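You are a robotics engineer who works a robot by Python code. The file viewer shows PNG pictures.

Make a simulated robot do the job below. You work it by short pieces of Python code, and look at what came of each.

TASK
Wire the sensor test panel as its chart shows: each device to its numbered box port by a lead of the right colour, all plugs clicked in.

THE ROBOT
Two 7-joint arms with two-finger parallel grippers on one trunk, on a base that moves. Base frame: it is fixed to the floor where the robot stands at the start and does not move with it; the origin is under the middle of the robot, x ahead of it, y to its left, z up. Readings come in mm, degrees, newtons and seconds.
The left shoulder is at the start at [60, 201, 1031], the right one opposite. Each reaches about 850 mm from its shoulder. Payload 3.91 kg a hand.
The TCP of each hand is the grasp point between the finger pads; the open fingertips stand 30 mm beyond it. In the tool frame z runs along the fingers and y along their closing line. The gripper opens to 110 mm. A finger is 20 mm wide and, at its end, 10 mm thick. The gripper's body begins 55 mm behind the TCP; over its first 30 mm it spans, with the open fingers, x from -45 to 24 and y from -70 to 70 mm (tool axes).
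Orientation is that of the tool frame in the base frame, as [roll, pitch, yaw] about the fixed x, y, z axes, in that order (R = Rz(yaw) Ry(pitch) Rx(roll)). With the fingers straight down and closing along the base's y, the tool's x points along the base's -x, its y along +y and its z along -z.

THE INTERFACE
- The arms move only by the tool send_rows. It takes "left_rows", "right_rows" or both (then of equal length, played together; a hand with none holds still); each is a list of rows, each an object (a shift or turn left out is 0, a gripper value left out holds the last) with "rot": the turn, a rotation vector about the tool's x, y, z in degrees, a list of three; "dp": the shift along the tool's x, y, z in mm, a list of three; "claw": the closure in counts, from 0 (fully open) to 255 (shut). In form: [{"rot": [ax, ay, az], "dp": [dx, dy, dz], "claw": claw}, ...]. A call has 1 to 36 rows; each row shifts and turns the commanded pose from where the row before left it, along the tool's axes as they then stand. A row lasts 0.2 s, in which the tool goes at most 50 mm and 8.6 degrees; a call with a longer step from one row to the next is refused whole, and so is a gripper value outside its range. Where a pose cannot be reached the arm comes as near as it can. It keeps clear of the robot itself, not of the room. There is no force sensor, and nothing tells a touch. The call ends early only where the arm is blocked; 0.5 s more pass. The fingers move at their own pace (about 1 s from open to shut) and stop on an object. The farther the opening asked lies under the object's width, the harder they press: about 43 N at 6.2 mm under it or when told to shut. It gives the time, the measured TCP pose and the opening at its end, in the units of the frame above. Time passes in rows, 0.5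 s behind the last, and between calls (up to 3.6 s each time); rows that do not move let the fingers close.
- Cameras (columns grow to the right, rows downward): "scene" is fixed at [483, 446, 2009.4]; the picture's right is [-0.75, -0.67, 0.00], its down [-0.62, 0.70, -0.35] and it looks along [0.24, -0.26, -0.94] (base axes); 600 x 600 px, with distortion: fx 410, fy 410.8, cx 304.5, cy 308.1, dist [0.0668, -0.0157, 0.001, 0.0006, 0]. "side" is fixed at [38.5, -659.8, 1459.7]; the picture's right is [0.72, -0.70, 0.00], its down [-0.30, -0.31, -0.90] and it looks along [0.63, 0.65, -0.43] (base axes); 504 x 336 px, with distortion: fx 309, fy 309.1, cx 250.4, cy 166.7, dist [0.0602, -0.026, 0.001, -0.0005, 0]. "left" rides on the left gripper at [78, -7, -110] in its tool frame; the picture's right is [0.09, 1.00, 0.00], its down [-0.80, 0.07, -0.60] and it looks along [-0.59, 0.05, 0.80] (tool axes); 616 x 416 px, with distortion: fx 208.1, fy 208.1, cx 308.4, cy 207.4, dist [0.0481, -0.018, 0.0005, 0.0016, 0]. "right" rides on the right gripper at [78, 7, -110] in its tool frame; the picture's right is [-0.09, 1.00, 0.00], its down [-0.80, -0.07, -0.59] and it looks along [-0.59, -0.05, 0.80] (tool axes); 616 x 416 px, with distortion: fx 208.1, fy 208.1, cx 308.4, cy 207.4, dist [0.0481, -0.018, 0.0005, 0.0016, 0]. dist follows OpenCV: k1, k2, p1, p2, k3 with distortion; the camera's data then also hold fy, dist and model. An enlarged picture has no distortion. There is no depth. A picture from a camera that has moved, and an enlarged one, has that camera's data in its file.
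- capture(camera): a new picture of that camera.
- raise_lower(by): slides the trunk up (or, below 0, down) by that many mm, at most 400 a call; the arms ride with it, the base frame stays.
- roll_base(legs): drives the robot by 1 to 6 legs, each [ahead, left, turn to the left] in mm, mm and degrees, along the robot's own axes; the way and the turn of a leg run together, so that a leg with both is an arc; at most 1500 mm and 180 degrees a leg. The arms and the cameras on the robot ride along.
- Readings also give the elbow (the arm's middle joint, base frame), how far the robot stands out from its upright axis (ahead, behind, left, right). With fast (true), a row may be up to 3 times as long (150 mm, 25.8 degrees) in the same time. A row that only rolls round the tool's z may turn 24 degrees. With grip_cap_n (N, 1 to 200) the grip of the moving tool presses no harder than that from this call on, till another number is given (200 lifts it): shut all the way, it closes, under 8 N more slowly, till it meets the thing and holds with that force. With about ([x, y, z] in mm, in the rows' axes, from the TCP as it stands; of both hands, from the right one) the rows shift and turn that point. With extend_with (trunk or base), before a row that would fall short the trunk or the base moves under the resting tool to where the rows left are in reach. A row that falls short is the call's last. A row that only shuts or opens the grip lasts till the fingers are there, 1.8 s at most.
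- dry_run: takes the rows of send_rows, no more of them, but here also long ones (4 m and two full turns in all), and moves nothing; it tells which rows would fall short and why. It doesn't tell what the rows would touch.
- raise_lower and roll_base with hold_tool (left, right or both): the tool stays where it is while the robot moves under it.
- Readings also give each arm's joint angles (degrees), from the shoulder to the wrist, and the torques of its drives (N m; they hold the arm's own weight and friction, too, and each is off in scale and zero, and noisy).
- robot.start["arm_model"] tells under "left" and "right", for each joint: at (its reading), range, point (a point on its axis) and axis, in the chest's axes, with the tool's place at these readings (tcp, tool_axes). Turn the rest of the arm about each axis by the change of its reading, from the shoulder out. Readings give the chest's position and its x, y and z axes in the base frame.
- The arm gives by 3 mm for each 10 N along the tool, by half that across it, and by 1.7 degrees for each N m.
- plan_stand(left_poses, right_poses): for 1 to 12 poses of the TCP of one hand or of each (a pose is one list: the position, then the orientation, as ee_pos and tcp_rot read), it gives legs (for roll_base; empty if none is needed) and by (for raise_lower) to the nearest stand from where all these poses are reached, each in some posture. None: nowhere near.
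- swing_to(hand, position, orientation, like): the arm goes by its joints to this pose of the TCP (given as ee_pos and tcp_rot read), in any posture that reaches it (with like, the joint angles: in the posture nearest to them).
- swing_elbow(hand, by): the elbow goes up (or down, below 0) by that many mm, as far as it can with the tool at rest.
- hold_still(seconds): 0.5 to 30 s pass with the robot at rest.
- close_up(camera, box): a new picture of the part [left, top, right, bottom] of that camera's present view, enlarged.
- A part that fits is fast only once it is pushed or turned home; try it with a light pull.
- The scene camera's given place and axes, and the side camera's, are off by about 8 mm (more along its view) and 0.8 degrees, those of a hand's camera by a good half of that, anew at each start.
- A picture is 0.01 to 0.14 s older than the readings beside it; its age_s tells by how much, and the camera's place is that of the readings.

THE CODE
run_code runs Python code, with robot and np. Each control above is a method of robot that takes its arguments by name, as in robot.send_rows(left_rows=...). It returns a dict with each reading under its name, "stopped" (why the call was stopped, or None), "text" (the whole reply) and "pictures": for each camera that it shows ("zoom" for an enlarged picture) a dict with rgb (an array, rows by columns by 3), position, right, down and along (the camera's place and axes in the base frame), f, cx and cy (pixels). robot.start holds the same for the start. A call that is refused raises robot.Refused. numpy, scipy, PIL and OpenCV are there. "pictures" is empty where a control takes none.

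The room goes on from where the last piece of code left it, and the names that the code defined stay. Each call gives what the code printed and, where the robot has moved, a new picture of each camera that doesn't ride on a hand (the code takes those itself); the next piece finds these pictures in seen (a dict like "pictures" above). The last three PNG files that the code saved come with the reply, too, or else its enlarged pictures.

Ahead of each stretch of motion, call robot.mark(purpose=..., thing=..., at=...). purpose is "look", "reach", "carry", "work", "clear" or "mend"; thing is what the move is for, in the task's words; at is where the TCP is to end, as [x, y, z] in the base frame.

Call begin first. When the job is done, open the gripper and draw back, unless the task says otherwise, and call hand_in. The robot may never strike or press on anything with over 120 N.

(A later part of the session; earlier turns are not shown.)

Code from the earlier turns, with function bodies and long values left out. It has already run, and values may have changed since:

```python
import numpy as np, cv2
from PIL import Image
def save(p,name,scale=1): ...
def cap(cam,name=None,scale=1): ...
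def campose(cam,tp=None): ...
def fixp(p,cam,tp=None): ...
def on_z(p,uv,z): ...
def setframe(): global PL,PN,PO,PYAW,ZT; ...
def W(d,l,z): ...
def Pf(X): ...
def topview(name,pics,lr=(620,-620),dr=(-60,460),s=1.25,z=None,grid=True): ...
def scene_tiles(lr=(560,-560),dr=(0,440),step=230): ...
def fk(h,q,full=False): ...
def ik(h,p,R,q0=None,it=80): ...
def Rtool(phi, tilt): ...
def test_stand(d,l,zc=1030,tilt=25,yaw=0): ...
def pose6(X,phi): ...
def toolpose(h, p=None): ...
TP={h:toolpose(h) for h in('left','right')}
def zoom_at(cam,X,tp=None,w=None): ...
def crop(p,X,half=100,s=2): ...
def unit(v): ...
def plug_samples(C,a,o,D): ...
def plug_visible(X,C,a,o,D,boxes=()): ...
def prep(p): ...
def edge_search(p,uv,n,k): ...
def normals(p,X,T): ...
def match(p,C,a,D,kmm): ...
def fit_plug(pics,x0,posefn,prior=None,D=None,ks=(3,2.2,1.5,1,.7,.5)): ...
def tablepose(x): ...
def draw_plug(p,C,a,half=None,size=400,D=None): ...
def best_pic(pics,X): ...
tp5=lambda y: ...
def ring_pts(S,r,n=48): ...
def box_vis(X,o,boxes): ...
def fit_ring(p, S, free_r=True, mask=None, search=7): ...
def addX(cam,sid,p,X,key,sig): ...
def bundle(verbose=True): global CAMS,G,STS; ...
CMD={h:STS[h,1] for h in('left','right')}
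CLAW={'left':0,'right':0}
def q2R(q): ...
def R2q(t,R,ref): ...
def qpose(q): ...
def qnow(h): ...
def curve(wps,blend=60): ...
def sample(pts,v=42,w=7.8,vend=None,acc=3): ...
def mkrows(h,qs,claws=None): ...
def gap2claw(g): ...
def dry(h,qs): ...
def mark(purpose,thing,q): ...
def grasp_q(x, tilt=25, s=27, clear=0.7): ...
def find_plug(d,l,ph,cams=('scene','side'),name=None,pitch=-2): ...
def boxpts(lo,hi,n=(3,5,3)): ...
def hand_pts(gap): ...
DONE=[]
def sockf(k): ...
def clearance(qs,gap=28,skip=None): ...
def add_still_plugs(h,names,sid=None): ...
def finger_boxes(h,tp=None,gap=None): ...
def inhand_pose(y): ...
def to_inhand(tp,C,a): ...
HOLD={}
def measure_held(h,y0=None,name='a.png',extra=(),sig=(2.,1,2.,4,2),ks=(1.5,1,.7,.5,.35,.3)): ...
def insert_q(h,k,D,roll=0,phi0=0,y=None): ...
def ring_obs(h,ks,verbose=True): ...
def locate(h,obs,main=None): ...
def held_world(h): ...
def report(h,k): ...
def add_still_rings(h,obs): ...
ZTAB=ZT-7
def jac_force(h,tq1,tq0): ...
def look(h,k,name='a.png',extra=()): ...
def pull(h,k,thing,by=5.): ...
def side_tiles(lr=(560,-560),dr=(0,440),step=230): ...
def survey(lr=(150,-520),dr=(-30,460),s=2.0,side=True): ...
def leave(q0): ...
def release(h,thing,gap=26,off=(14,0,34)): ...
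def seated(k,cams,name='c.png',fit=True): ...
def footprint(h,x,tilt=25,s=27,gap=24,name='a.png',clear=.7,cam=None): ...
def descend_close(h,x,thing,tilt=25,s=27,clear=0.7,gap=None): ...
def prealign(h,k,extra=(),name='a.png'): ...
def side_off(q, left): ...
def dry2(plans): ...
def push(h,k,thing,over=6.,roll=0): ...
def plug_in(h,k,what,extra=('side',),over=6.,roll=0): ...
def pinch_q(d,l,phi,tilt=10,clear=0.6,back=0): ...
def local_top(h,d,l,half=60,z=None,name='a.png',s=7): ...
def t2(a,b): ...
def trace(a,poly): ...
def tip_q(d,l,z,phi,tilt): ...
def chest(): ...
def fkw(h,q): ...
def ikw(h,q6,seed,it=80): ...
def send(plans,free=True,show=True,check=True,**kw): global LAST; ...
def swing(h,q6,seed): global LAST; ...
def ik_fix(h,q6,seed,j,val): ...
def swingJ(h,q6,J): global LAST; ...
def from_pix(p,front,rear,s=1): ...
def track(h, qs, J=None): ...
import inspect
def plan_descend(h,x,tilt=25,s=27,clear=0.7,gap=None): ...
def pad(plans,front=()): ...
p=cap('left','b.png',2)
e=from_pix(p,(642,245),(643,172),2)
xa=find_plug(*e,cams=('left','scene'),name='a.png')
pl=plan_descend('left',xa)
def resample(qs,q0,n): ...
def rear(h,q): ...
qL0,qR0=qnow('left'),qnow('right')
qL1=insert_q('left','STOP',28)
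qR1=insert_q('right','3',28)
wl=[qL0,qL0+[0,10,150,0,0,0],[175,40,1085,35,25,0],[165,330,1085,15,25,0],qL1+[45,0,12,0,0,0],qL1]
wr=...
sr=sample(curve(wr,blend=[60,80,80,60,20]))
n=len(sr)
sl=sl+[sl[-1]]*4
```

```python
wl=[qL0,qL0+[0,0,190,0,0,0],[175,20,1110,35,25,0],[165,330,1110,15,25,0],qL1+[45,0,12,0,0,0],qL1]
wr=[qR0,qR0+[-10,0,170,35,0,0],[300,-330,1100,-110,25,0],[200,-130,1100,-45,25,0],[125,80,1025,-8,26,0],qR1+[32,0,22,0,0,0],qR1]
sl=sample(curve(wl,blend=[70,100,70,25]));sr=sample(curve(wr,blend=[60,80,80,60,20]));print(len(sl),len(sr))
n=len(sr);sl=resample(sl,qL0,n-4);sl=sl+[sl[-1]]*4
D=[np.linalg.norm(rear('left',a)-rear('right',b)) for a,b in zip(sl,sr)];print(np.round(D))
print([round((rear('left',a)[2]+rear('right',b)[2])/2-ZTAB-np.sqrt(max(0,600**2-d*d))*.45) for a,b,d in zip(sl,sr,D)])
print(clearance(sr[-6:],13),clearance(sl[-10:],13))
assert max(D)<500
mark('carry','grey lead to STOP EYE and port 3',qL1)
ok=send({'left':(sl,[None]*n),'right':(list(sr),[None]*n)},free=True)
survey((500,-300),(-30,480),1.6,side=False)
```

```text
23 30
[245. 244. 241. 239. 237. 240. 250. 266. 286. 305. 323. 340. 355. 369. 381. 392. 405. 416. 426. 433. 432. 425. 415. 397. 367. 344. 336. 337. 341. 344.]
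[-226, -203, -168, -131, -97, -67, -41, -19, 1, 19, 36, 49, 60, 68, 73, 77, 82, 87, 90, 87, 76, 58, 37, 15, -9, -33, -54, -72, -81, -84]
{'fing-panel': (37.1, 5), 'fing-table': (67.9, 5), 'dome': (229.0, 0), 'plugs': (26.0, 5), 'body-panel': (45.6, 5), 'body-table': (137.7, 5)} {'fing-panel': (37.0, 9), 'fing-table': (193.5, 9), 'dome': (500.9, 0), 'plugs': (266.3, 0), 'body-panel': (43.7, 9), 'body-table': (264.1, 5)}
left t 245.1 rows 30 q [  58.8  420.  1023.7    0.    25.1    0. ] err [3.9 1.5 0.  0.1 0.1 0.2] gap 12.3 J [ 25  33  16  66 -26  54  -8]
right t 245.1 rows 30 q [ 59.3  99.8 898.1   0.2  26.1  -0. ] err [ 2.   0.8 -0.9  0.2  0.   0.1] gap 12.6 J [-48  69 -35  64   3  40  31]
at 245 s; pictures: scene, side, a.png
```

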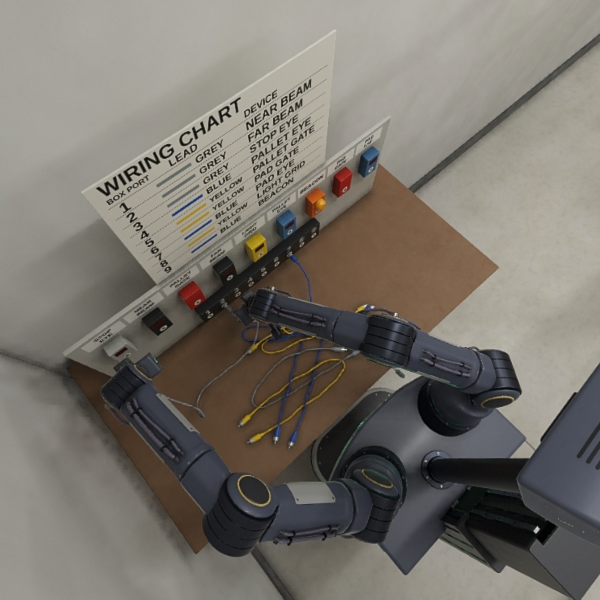

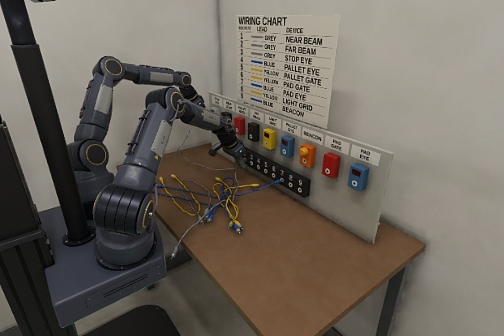

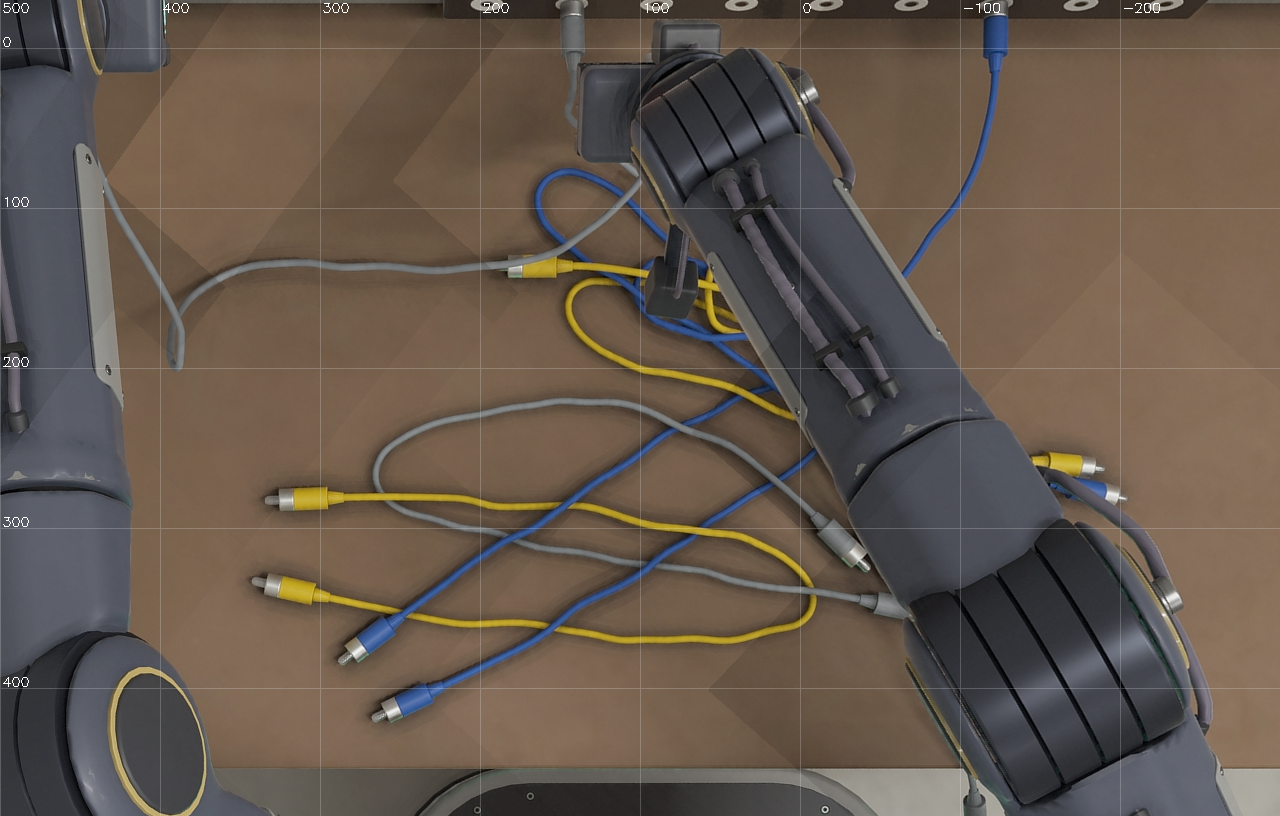

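```python
obs=prealign('right','3',extra=('side',),name='a.png')
obs=prealign('left','STOP',name='b.png')
p=cap('left','c.png',2)
```

```text
rings [('1', np.float64(9.39), 48), ('3', np.float64(9.39), 41), ('4', np.float64(9.38), 27), ('5', np.float64(9.41), 48), ('6', np.float64(9.42), 48)]
locate: shift (d,l,z) [ 2.35  0.2  -0.31] rot [0.02 0.02 0.09] rms 0.44
held [-18.49  -0.24  36.35  24.6   -0.69] change [-1.06 -0.32  0.84 -1.51 -0.53] {'n': 103, 'med': 0.26719445501263184, 'good': 94}
face (d,l,z) [30.19  0.53 -1.11] tip [20.99  0.48 -0.87] yaw -0.3 pitch 1.5
rings [('STOP', np.float64(9.31), 31), ('NEAR', np.float64(9.44), 48), ('PLG', np.float64(9.42), 48)]
locate: shift (d,l,z) [ 1.89  0.96 -0.15] rot [0.09 0.01 0.11] rms 0.67
held [-17.44   0.21  36.8   26.26   0.32] change [-0.1   0.19  1.37  1.19  0.36] {'n': 48, 'med': 0.5032465146320773, 'good': 39}
face (d,l,z) [31.48  2.22 -1.32] tip [22.29  2.31 -1.5 ] yaw 0.6 pitch -1.1
at 245 s; pictures: a.png, b.png, c.png
```

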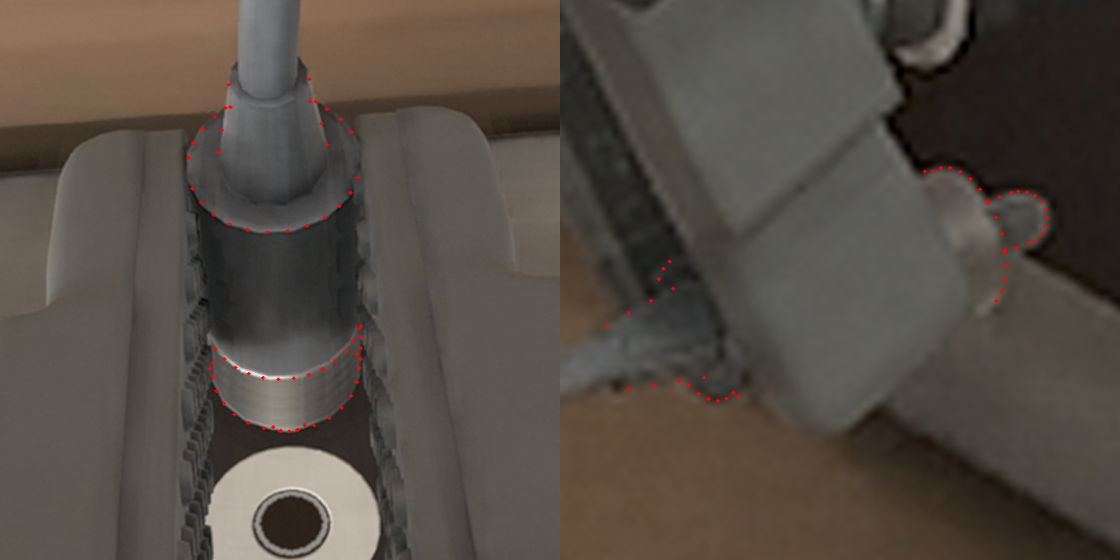

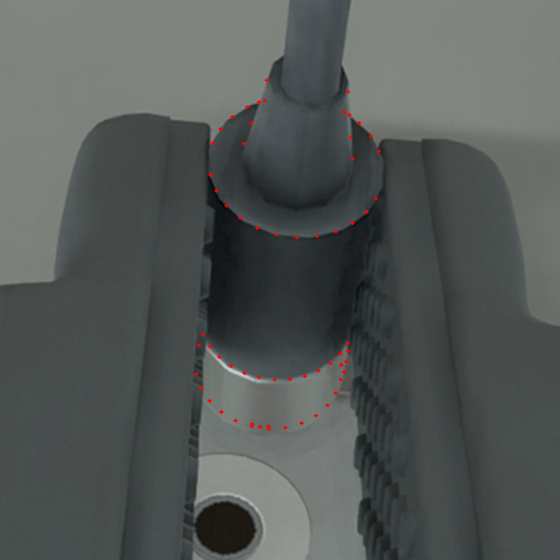

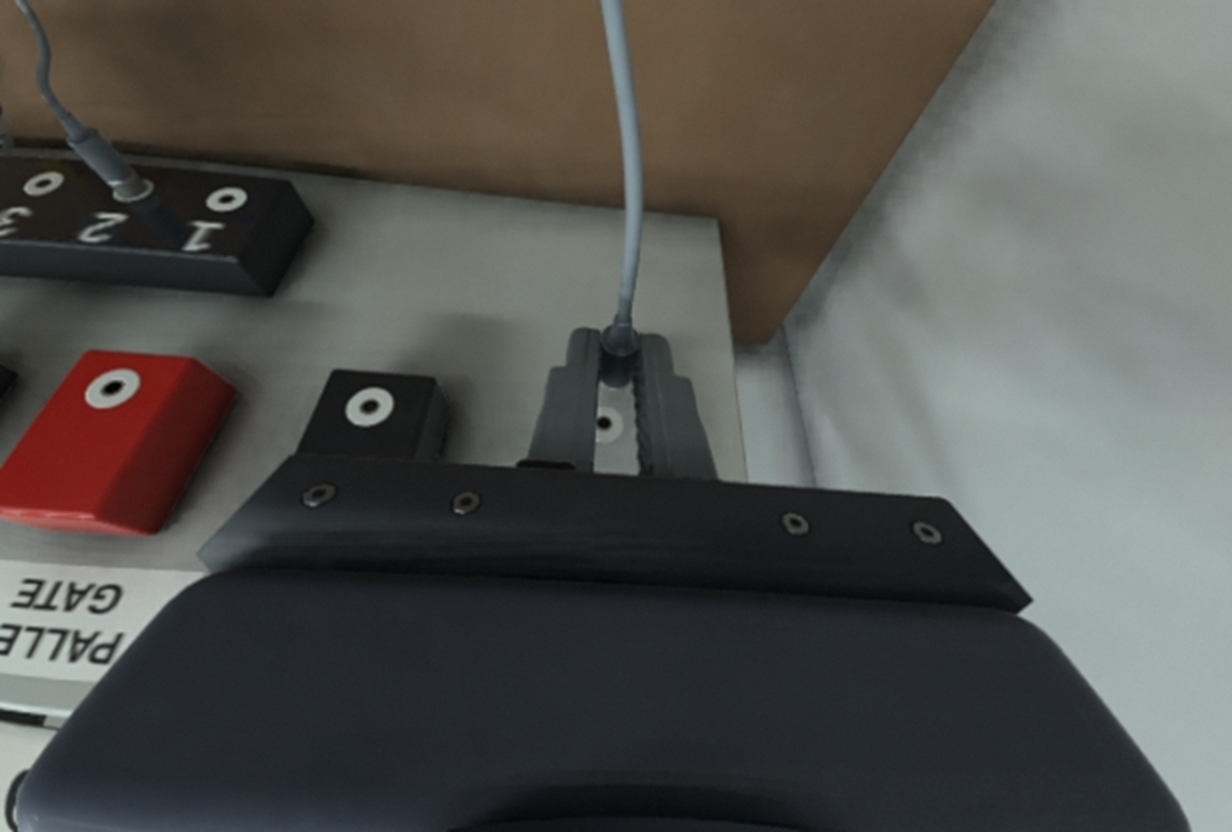

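```python
r=plug_in('right','3','grey plug in port 3',extra=('side',))
Image.open('c.png').save('a.png')
if r: r2=plug_in('left','STOP','grey plug in STOP EYE',extra=())
print(DONE)
```

```text
right t 247.0 rows 7 q [ 25.9  99.9 899.3   0.7  24.6   0. ] err [ 5.4  0.3  0.7  0.1 -0.6 -0.4] gap 12.6 J [-43  74 -33  51   3  48  28]
force by torques (n,l,z) [14.1 -0.3 -0.2]
rings ['1', '4', '5', '6']
locate: shift (d,l,z) [ 1.84 -0.08  0.01] rot [-0.07  0.02 -0.02] rms 0.22
held [-18.47  -0.3   36.91  25.1   -0.75] change [ 0.02 -0.05  0.56  0.51 -0.07] {'n': 91, 'med': 0.6389158241636973, 'good': 63}
face (d,l,z) [-0.4  -0.11 -0.27] tip [-9.6  -0.13 -0.42] yaw -0.1 pitch -0.9
right t 247.7 rows 2 q [ 34.9  99.9 899.3   0.7  24.6   0. ] err [-3.5 -0.5  0.2  0.2  0.5 -0.2] gap 12.6 J [-44  73 -34  54   3  46  29]
force change by torques (n,l,z) [-19.2  -0.2   2.8]
rings ['1', '4', '5', '6']
locate: shift (d,l,z) [-0.55  0.33 -0.19] rot [-0.03  0.   -0.  ] rms 0.31
held [-18.65  -0.3   37.08  24.98  -0.76] change [-0.18  0.    0.17 -0.12 -0.01] {'n': 92, 'med': 0.593436768203637, 'good': 58}
face (d,l,z) [-0.63 -0.1  -0.42] tip [-9.83 -0.11 -0.43] yaw -0.0 pitch -0.1
HOLDS
left t 249.4 rows 7 q [  26.   420.  1024.3   -0.3   26.3   -0. ] err [ 4.4  0.4 -0.4  0.1 -1.2 -0.3] gap 12.3 J [ 23  39  16  56 -26  58  -9]
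force by torques (n,l,z) [15.7  0.2 -0.3]
rings ['NEAR']
held [-17.48   0.15  36.1   25.45   0.23] change [-0.04 -0.05 -0.7  -0.81 -0.1 ] {'n': 59, 'med': 0.4881963944574561, 'good': 42}
face (d,l,z) [-2.32  0.12 -0.1 ] tip [-11.52   0.1   -0.1 ] yaw -0.1 pitch -0.0
NOT HOME
['7', '2', '3']
at 249 s; pictures: scene, side, a.png, c.png
```

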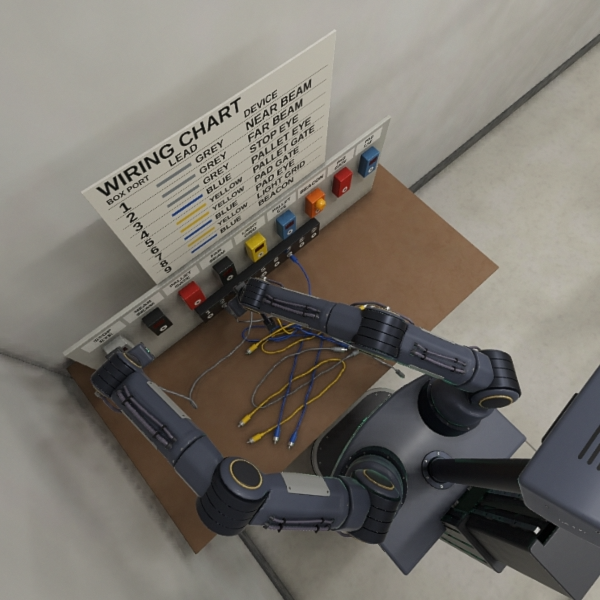

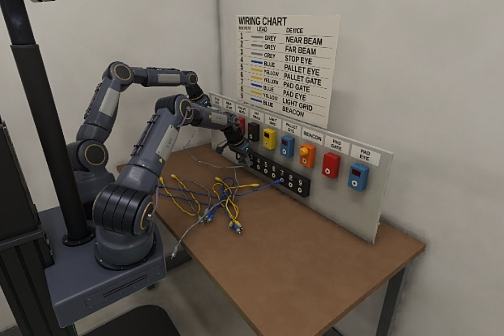

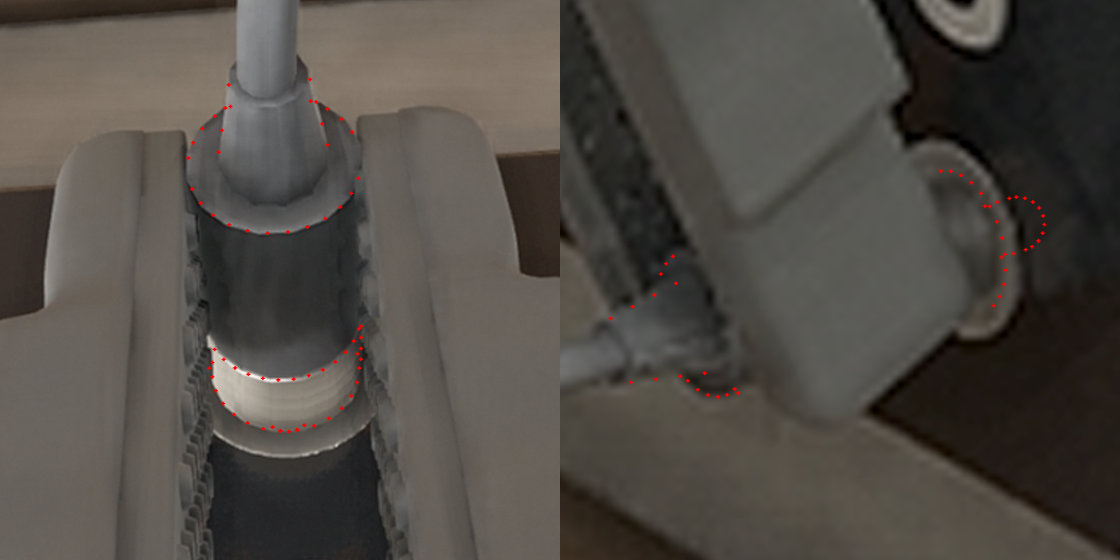

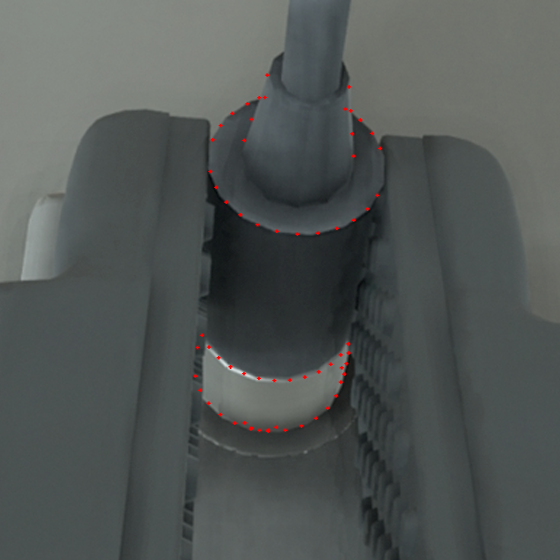

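```python
pull('left','STOP','light pull: grey plug in STOP EYE',9)
f2=look('left','STOP',extra=(),name='c.png')
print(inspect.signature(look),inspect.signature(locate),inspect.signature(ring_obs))
```

```text
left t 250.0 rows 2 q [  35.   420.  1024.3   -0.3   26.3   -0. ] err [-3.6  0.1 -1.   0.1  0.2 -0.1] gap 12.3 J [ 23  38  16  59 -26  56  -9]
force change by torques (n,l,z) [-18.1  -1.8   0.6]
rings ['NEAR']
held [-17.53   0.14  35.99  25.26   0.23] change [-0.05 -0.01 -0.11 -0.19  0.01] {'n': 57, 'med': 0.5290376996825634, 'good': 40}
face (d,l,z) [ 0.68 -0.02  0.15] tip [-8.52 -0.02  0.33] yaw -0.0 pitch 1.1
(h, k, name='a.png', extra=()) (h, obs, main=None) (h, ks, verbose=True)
at 250 s; pictures: scene, side, c.png
```

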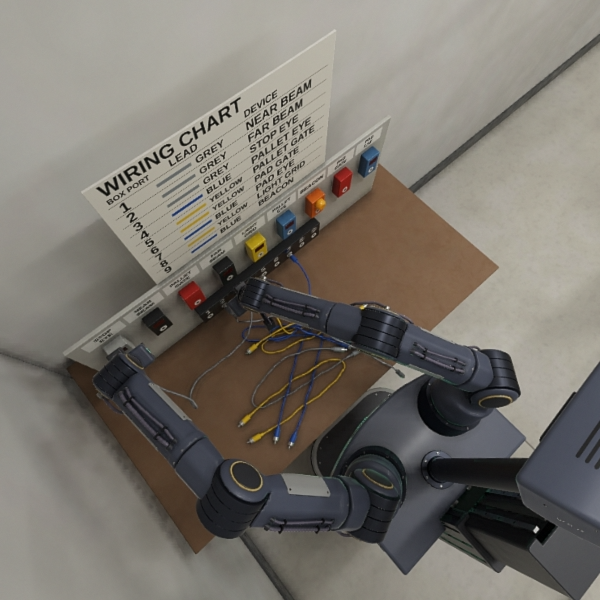

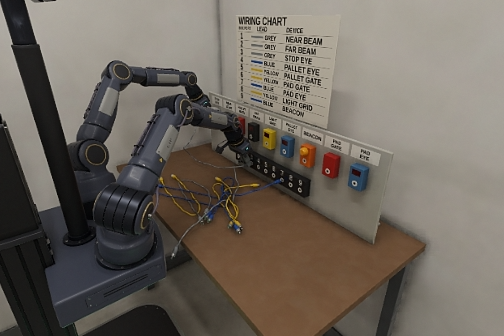

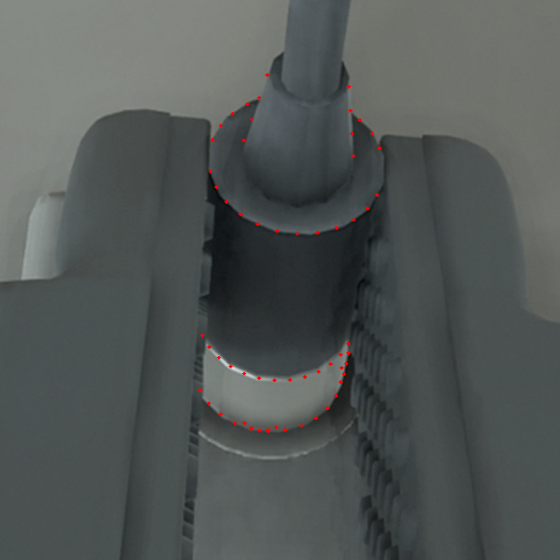

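```python
DONE.append('STOP')
p=zoom_at('side',W(190,0,ZT),w=84);save(p,'a.png',2);print(p['rgb'].shape)
survey((220,-220),(40,400),3.2)
```

```text
(332, 504, 3)
at 250 s; pictures: a.png, b.png
```

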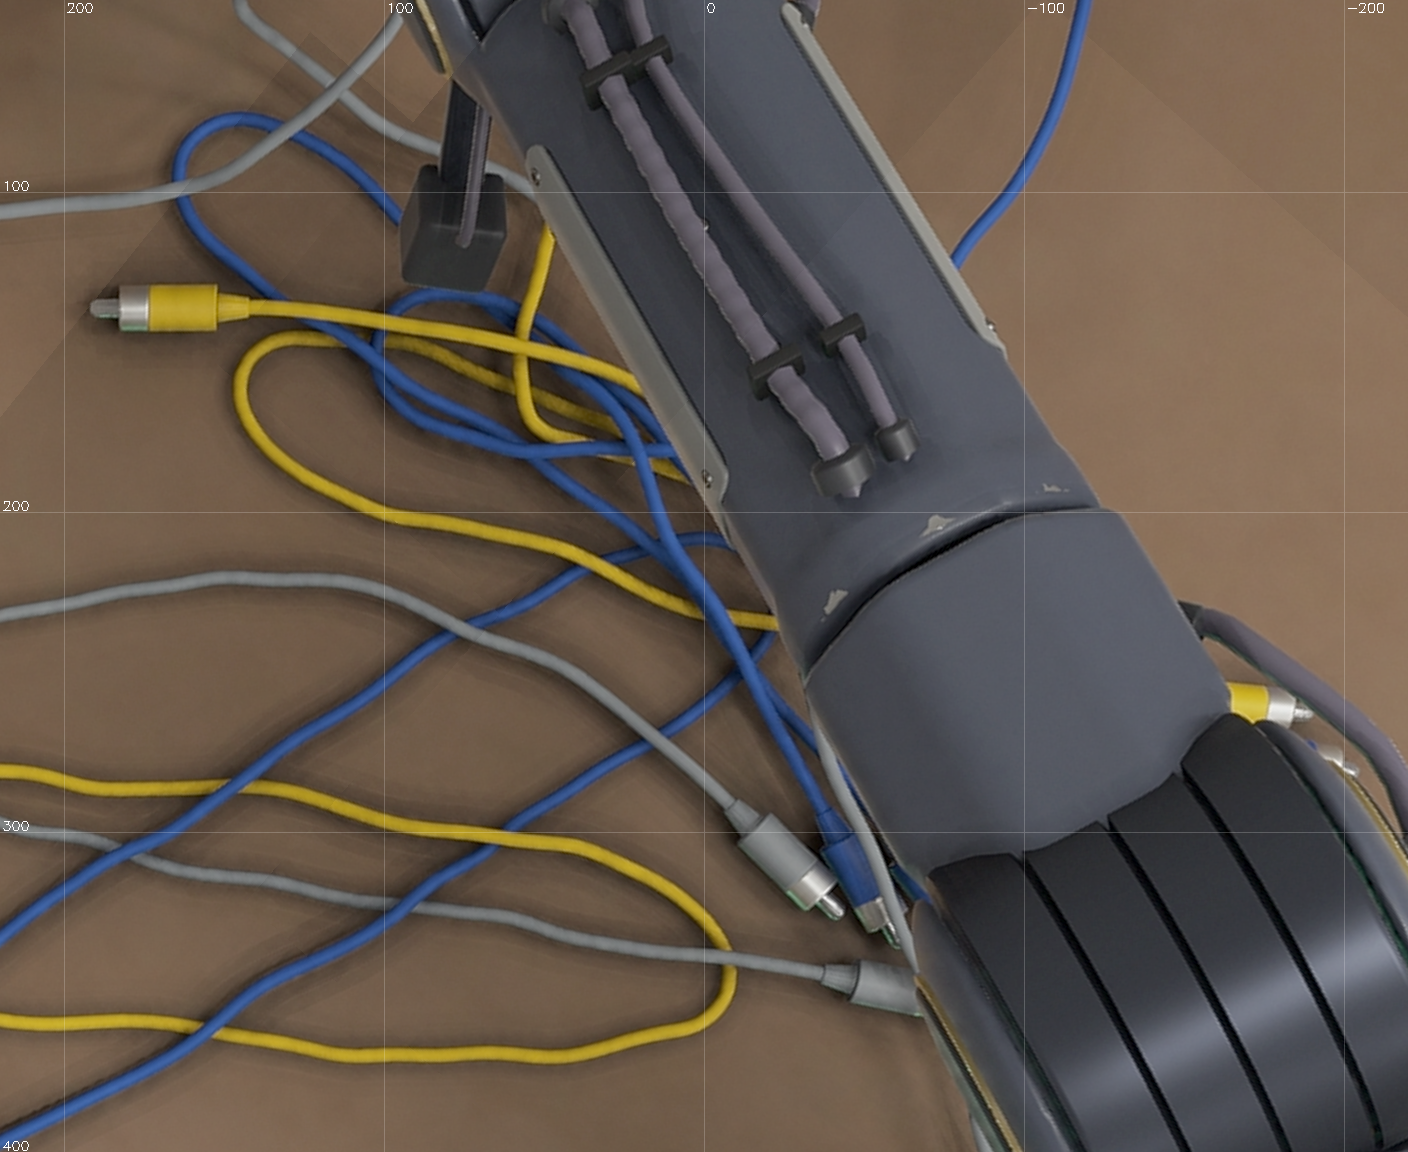

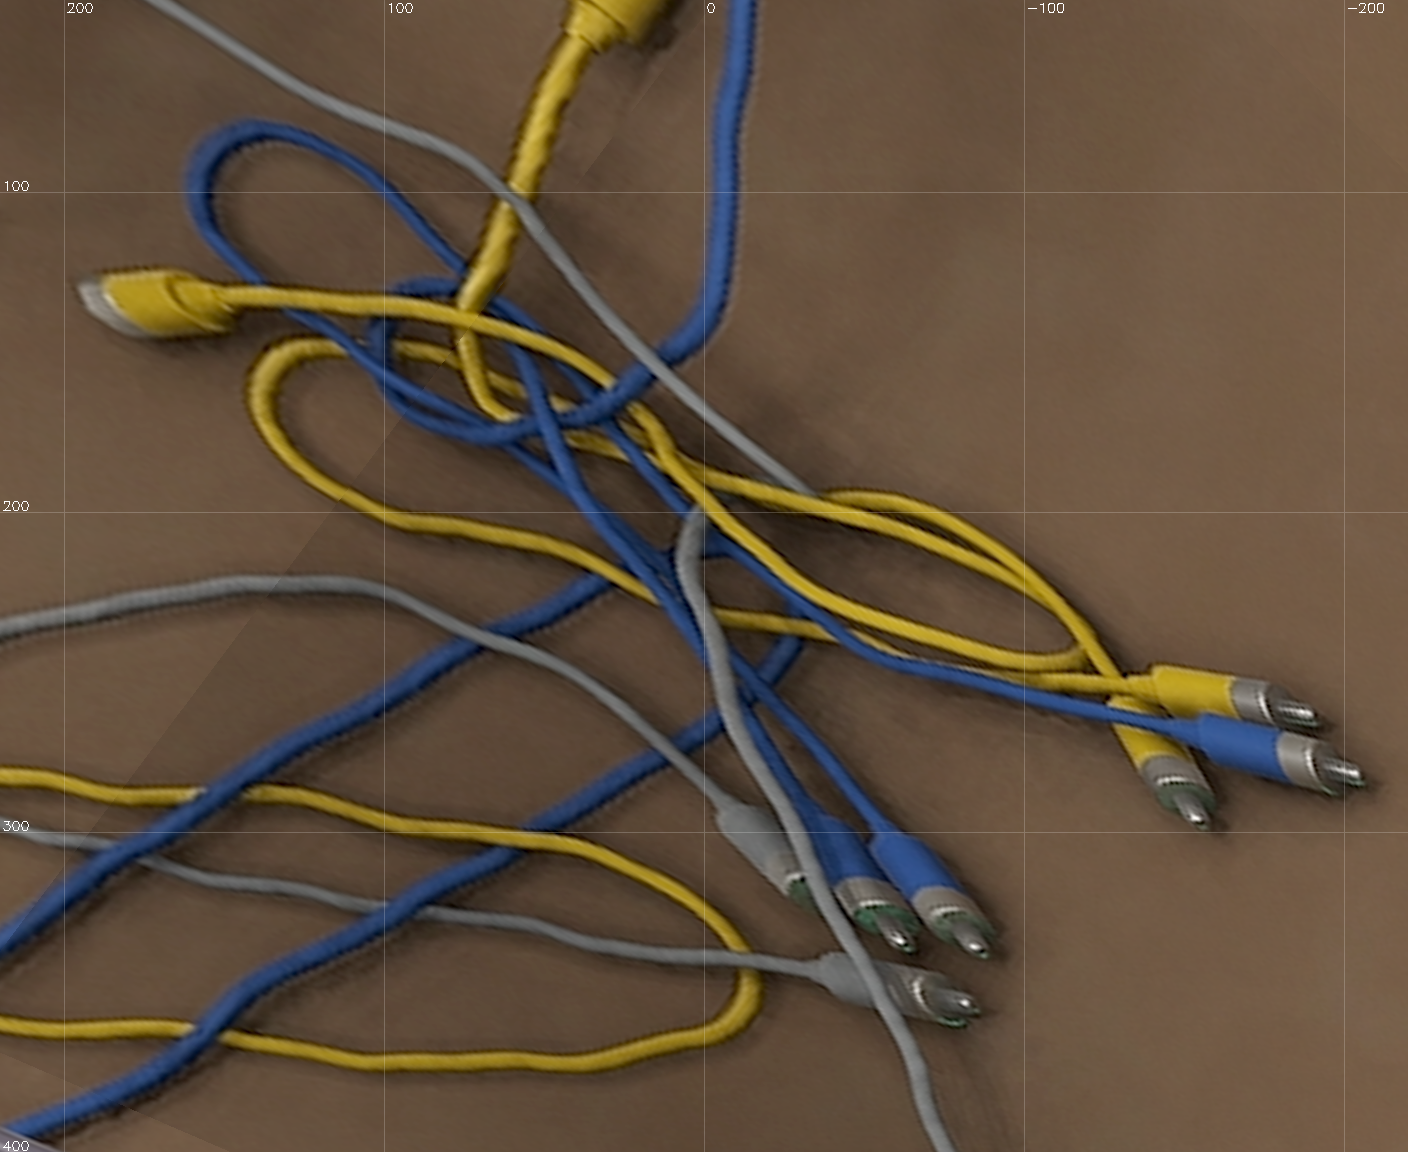

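```python
for h_ in ('left','right'): CMD[h_]=TP[h_]
qL0,qR0=qnow('left'),qnow('right')
wl=[qL0,qL0+[13,0,40,0,0,0],[130,400,1075,10,25,0]]
wr=[qR0,qR0+[13,0,40,0,0,0],[120,60,975,0,20,0],[205,-40,945,0,10,0]]
sl=[qL0]+list(sample(curve(wl,blend=20),v=36,acc=3));sr=[qR0]+list(sample(curve(wr,blend=[20,50]),v=36,acc=3))
print(len(sl),len(sr),clearance(sr,24),clearance(sl,24))
mark('clear','grey lead, STOP EYE and port 3',sr[-1])
ok=send(pad({'left':(sl,[gap2claw(24)]+[None]*(len(sl)-1)),'right':(sr,[gap2claw(24)]+[None]*(len(sr)-1))}),free=True)
CLAW['left']=CLAW['right']=gap2claw(24)
p=cap('right','c.png',2)
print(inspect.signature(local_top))
```

```text
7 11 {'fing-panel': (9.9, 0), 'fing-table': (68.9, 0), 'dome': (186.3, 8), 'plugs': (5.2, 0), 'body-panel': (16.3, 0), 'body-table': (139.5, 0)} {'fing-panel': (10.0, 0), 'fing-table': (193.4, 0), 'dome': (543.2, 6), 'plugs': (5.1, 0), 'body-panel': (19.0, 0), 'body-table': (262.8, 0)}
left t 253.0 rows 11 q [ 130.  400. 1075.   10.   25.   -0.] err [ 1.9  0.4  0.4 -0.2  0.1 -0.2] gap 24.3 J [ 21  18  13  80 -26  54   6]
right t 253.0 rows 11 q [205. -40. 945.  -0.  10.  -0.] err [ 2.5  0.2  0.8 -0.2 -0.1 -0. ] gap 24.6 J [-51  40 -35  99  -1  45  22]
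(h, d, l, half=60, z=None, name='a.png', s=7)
at 253 s; pictures: scene, side, c.png
```

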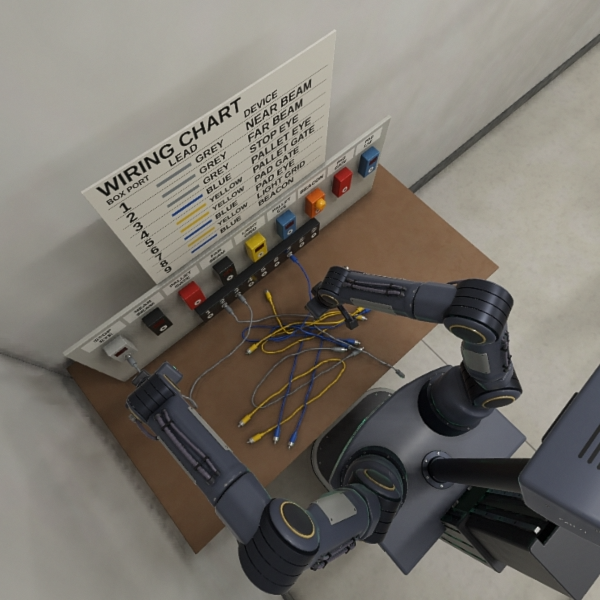

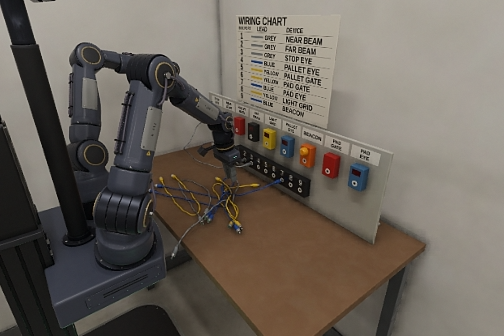

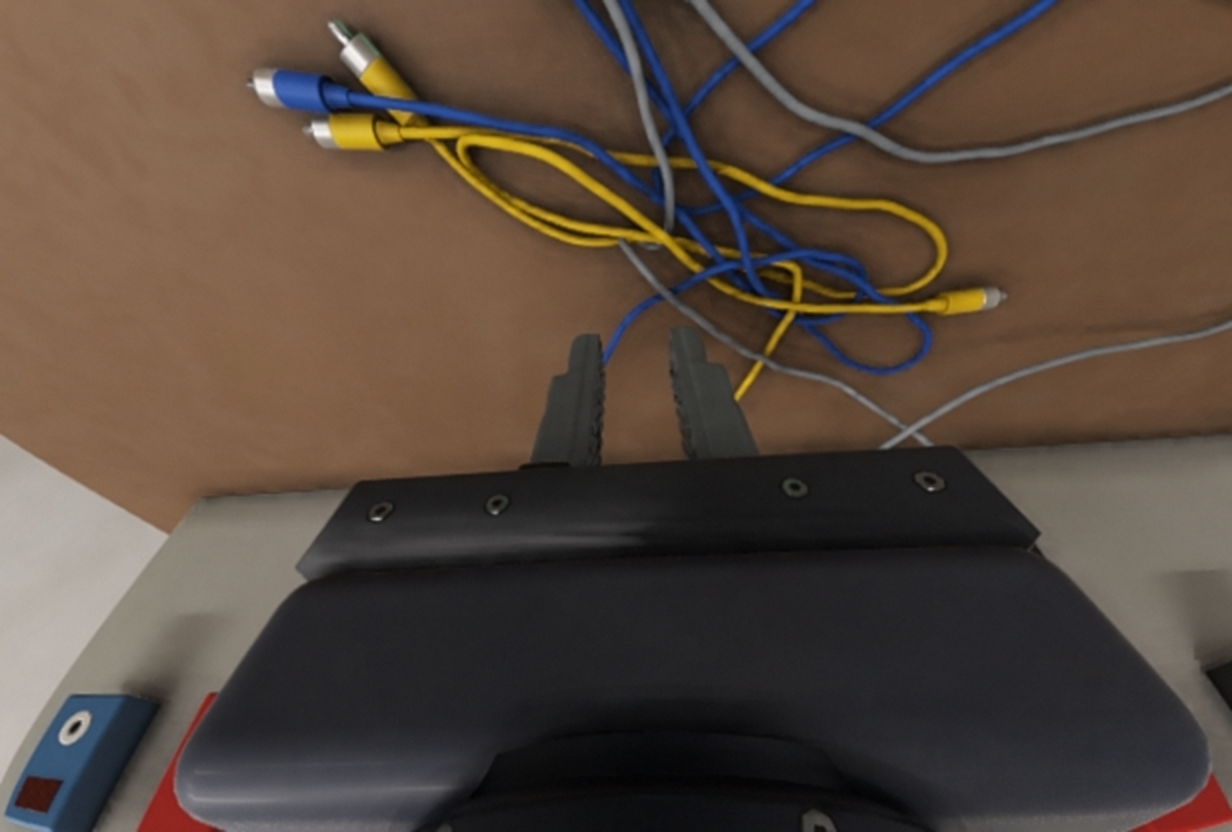

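```python
def zoomsave(cam,box,name,scale=2,flip=True):
    r=robot.close_up(camera=cam,box=box);p=r['pictures']['zoom'];im=p['rgb']
    if flip: im=im[::-1,::-1]
    Image.fromarray(im).resize((int(im.shape[1]*scale),int(im.shape[0]*scale)),Image.LANCZOS).save(name);return p
zoomsave('right',[285,85,388,155],'a.png',2.2)
zoomsave('right',[345,105,455,179],'b.png',2.2)
zoomsave('right',[195,50,335,145],'c.png',2.2)
```

```text
at 253 s; pictures: a.png, b.png, c.png
```

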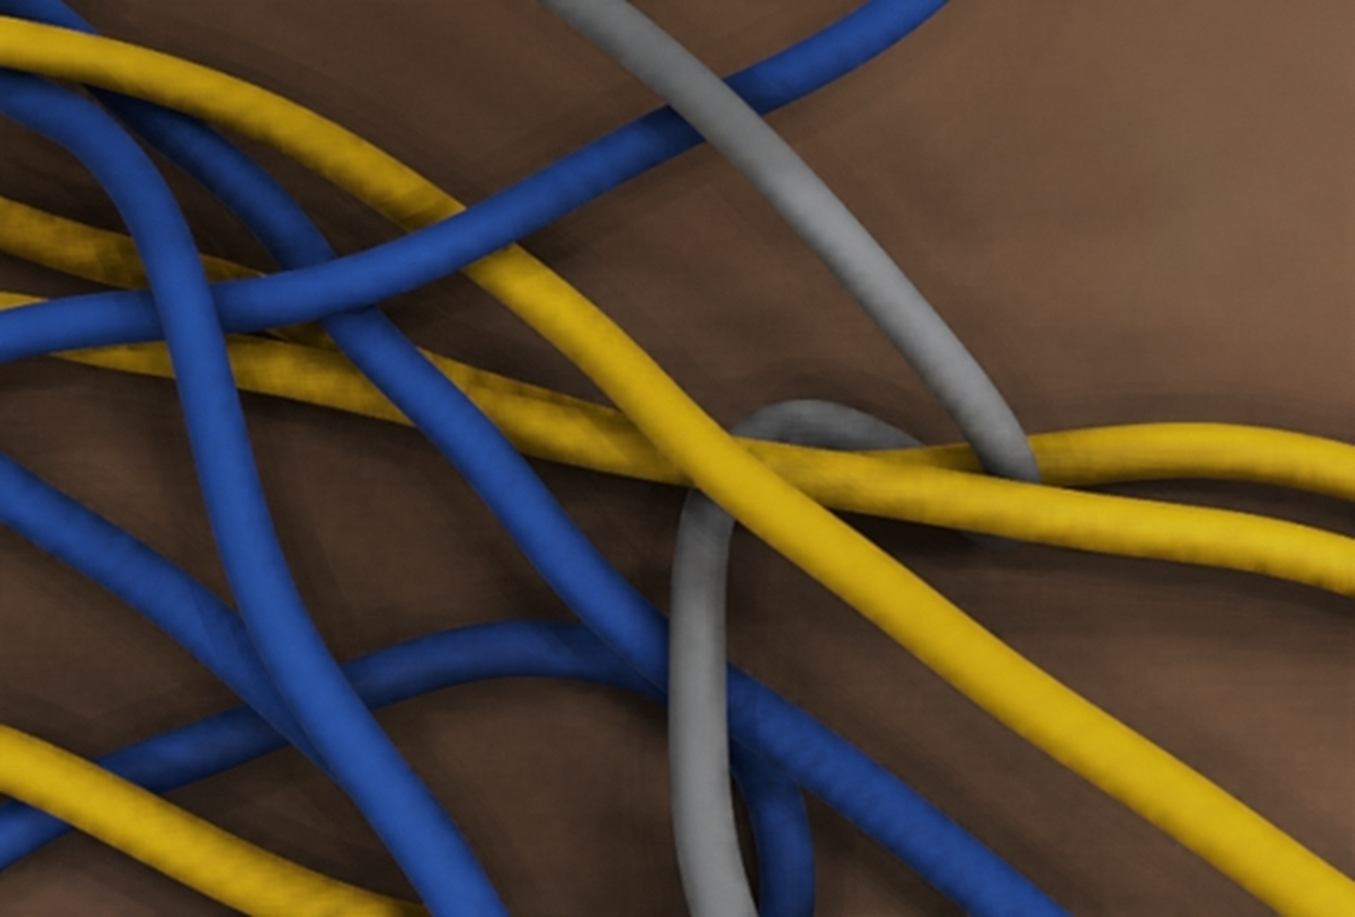

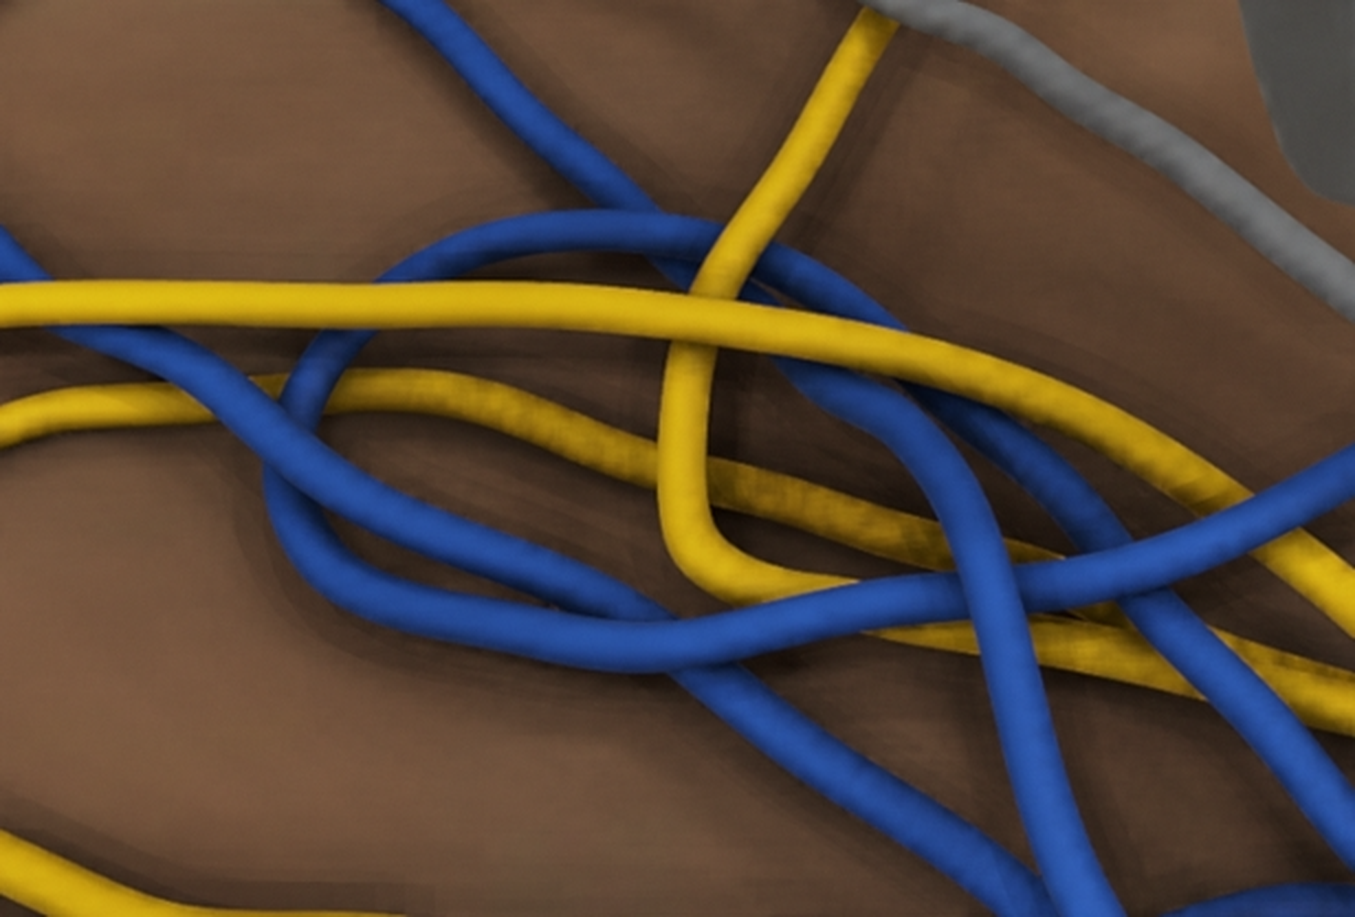

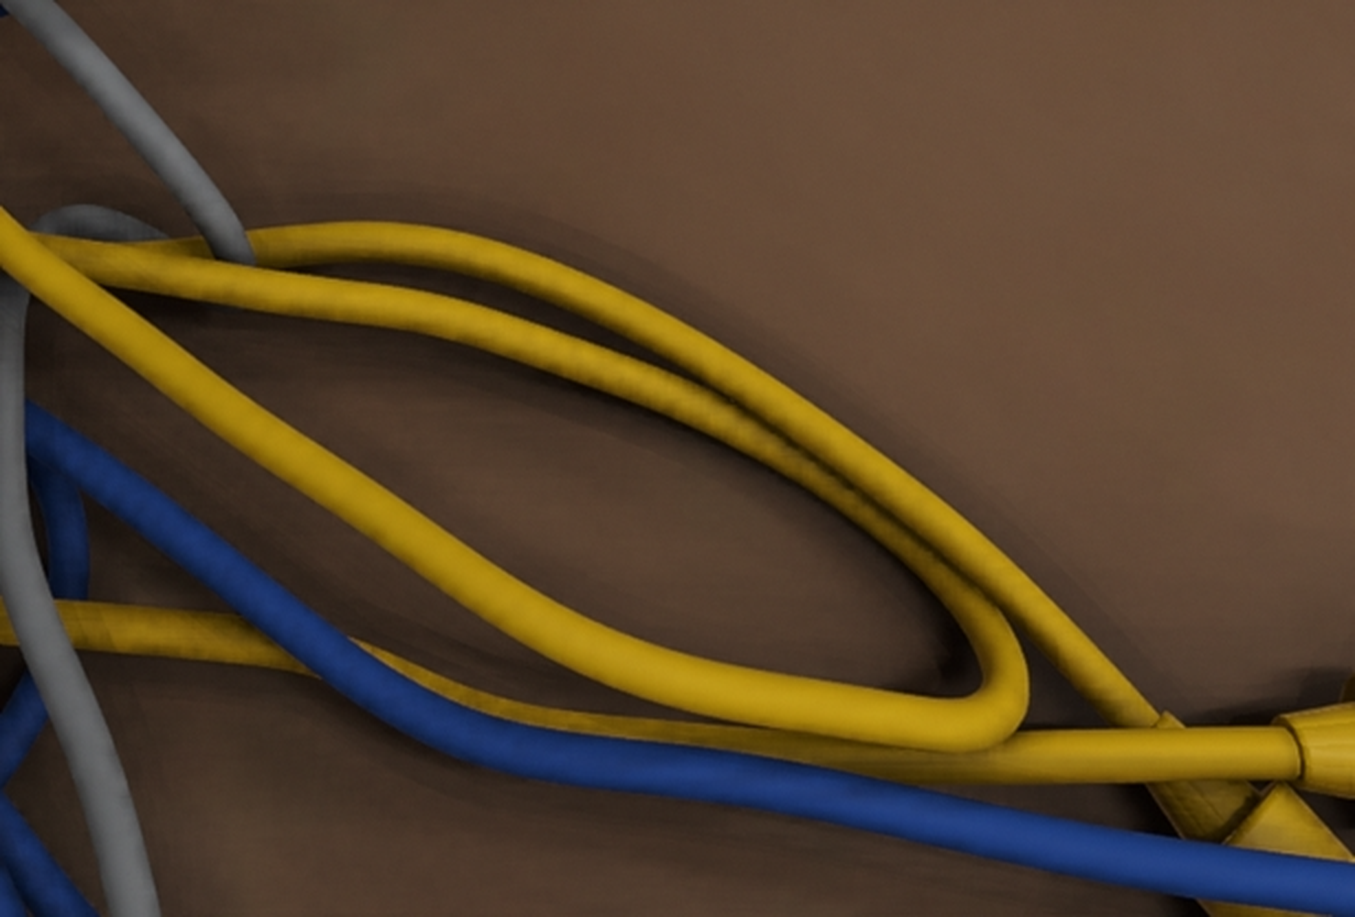

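```python
ps_=cap('scene');print('scene',Pf(ps_['position'])-[0,0,ZTAB]);ps_=cap('side');print('side',Pf(ps_['position'])-[0,0,ZTAB])
local_top('right',215,-60,half=80,z=ZTAB+12,name='a.png',s=7)
local_top('right',175,45,half=80,z=ZTAB+12,name='b.png',s=7)
topview('c.png',scene_tiles((125,-35),(95,255)),lr=(125,-35),dr=(95,255),s=7,z=ZTAB+12)
```

```text
scene [ 458.02  260.05 1210.54]
side [ 770.67 -890.01  660.84]
at 253 s; pictures: a.png, b.png, c.png
```

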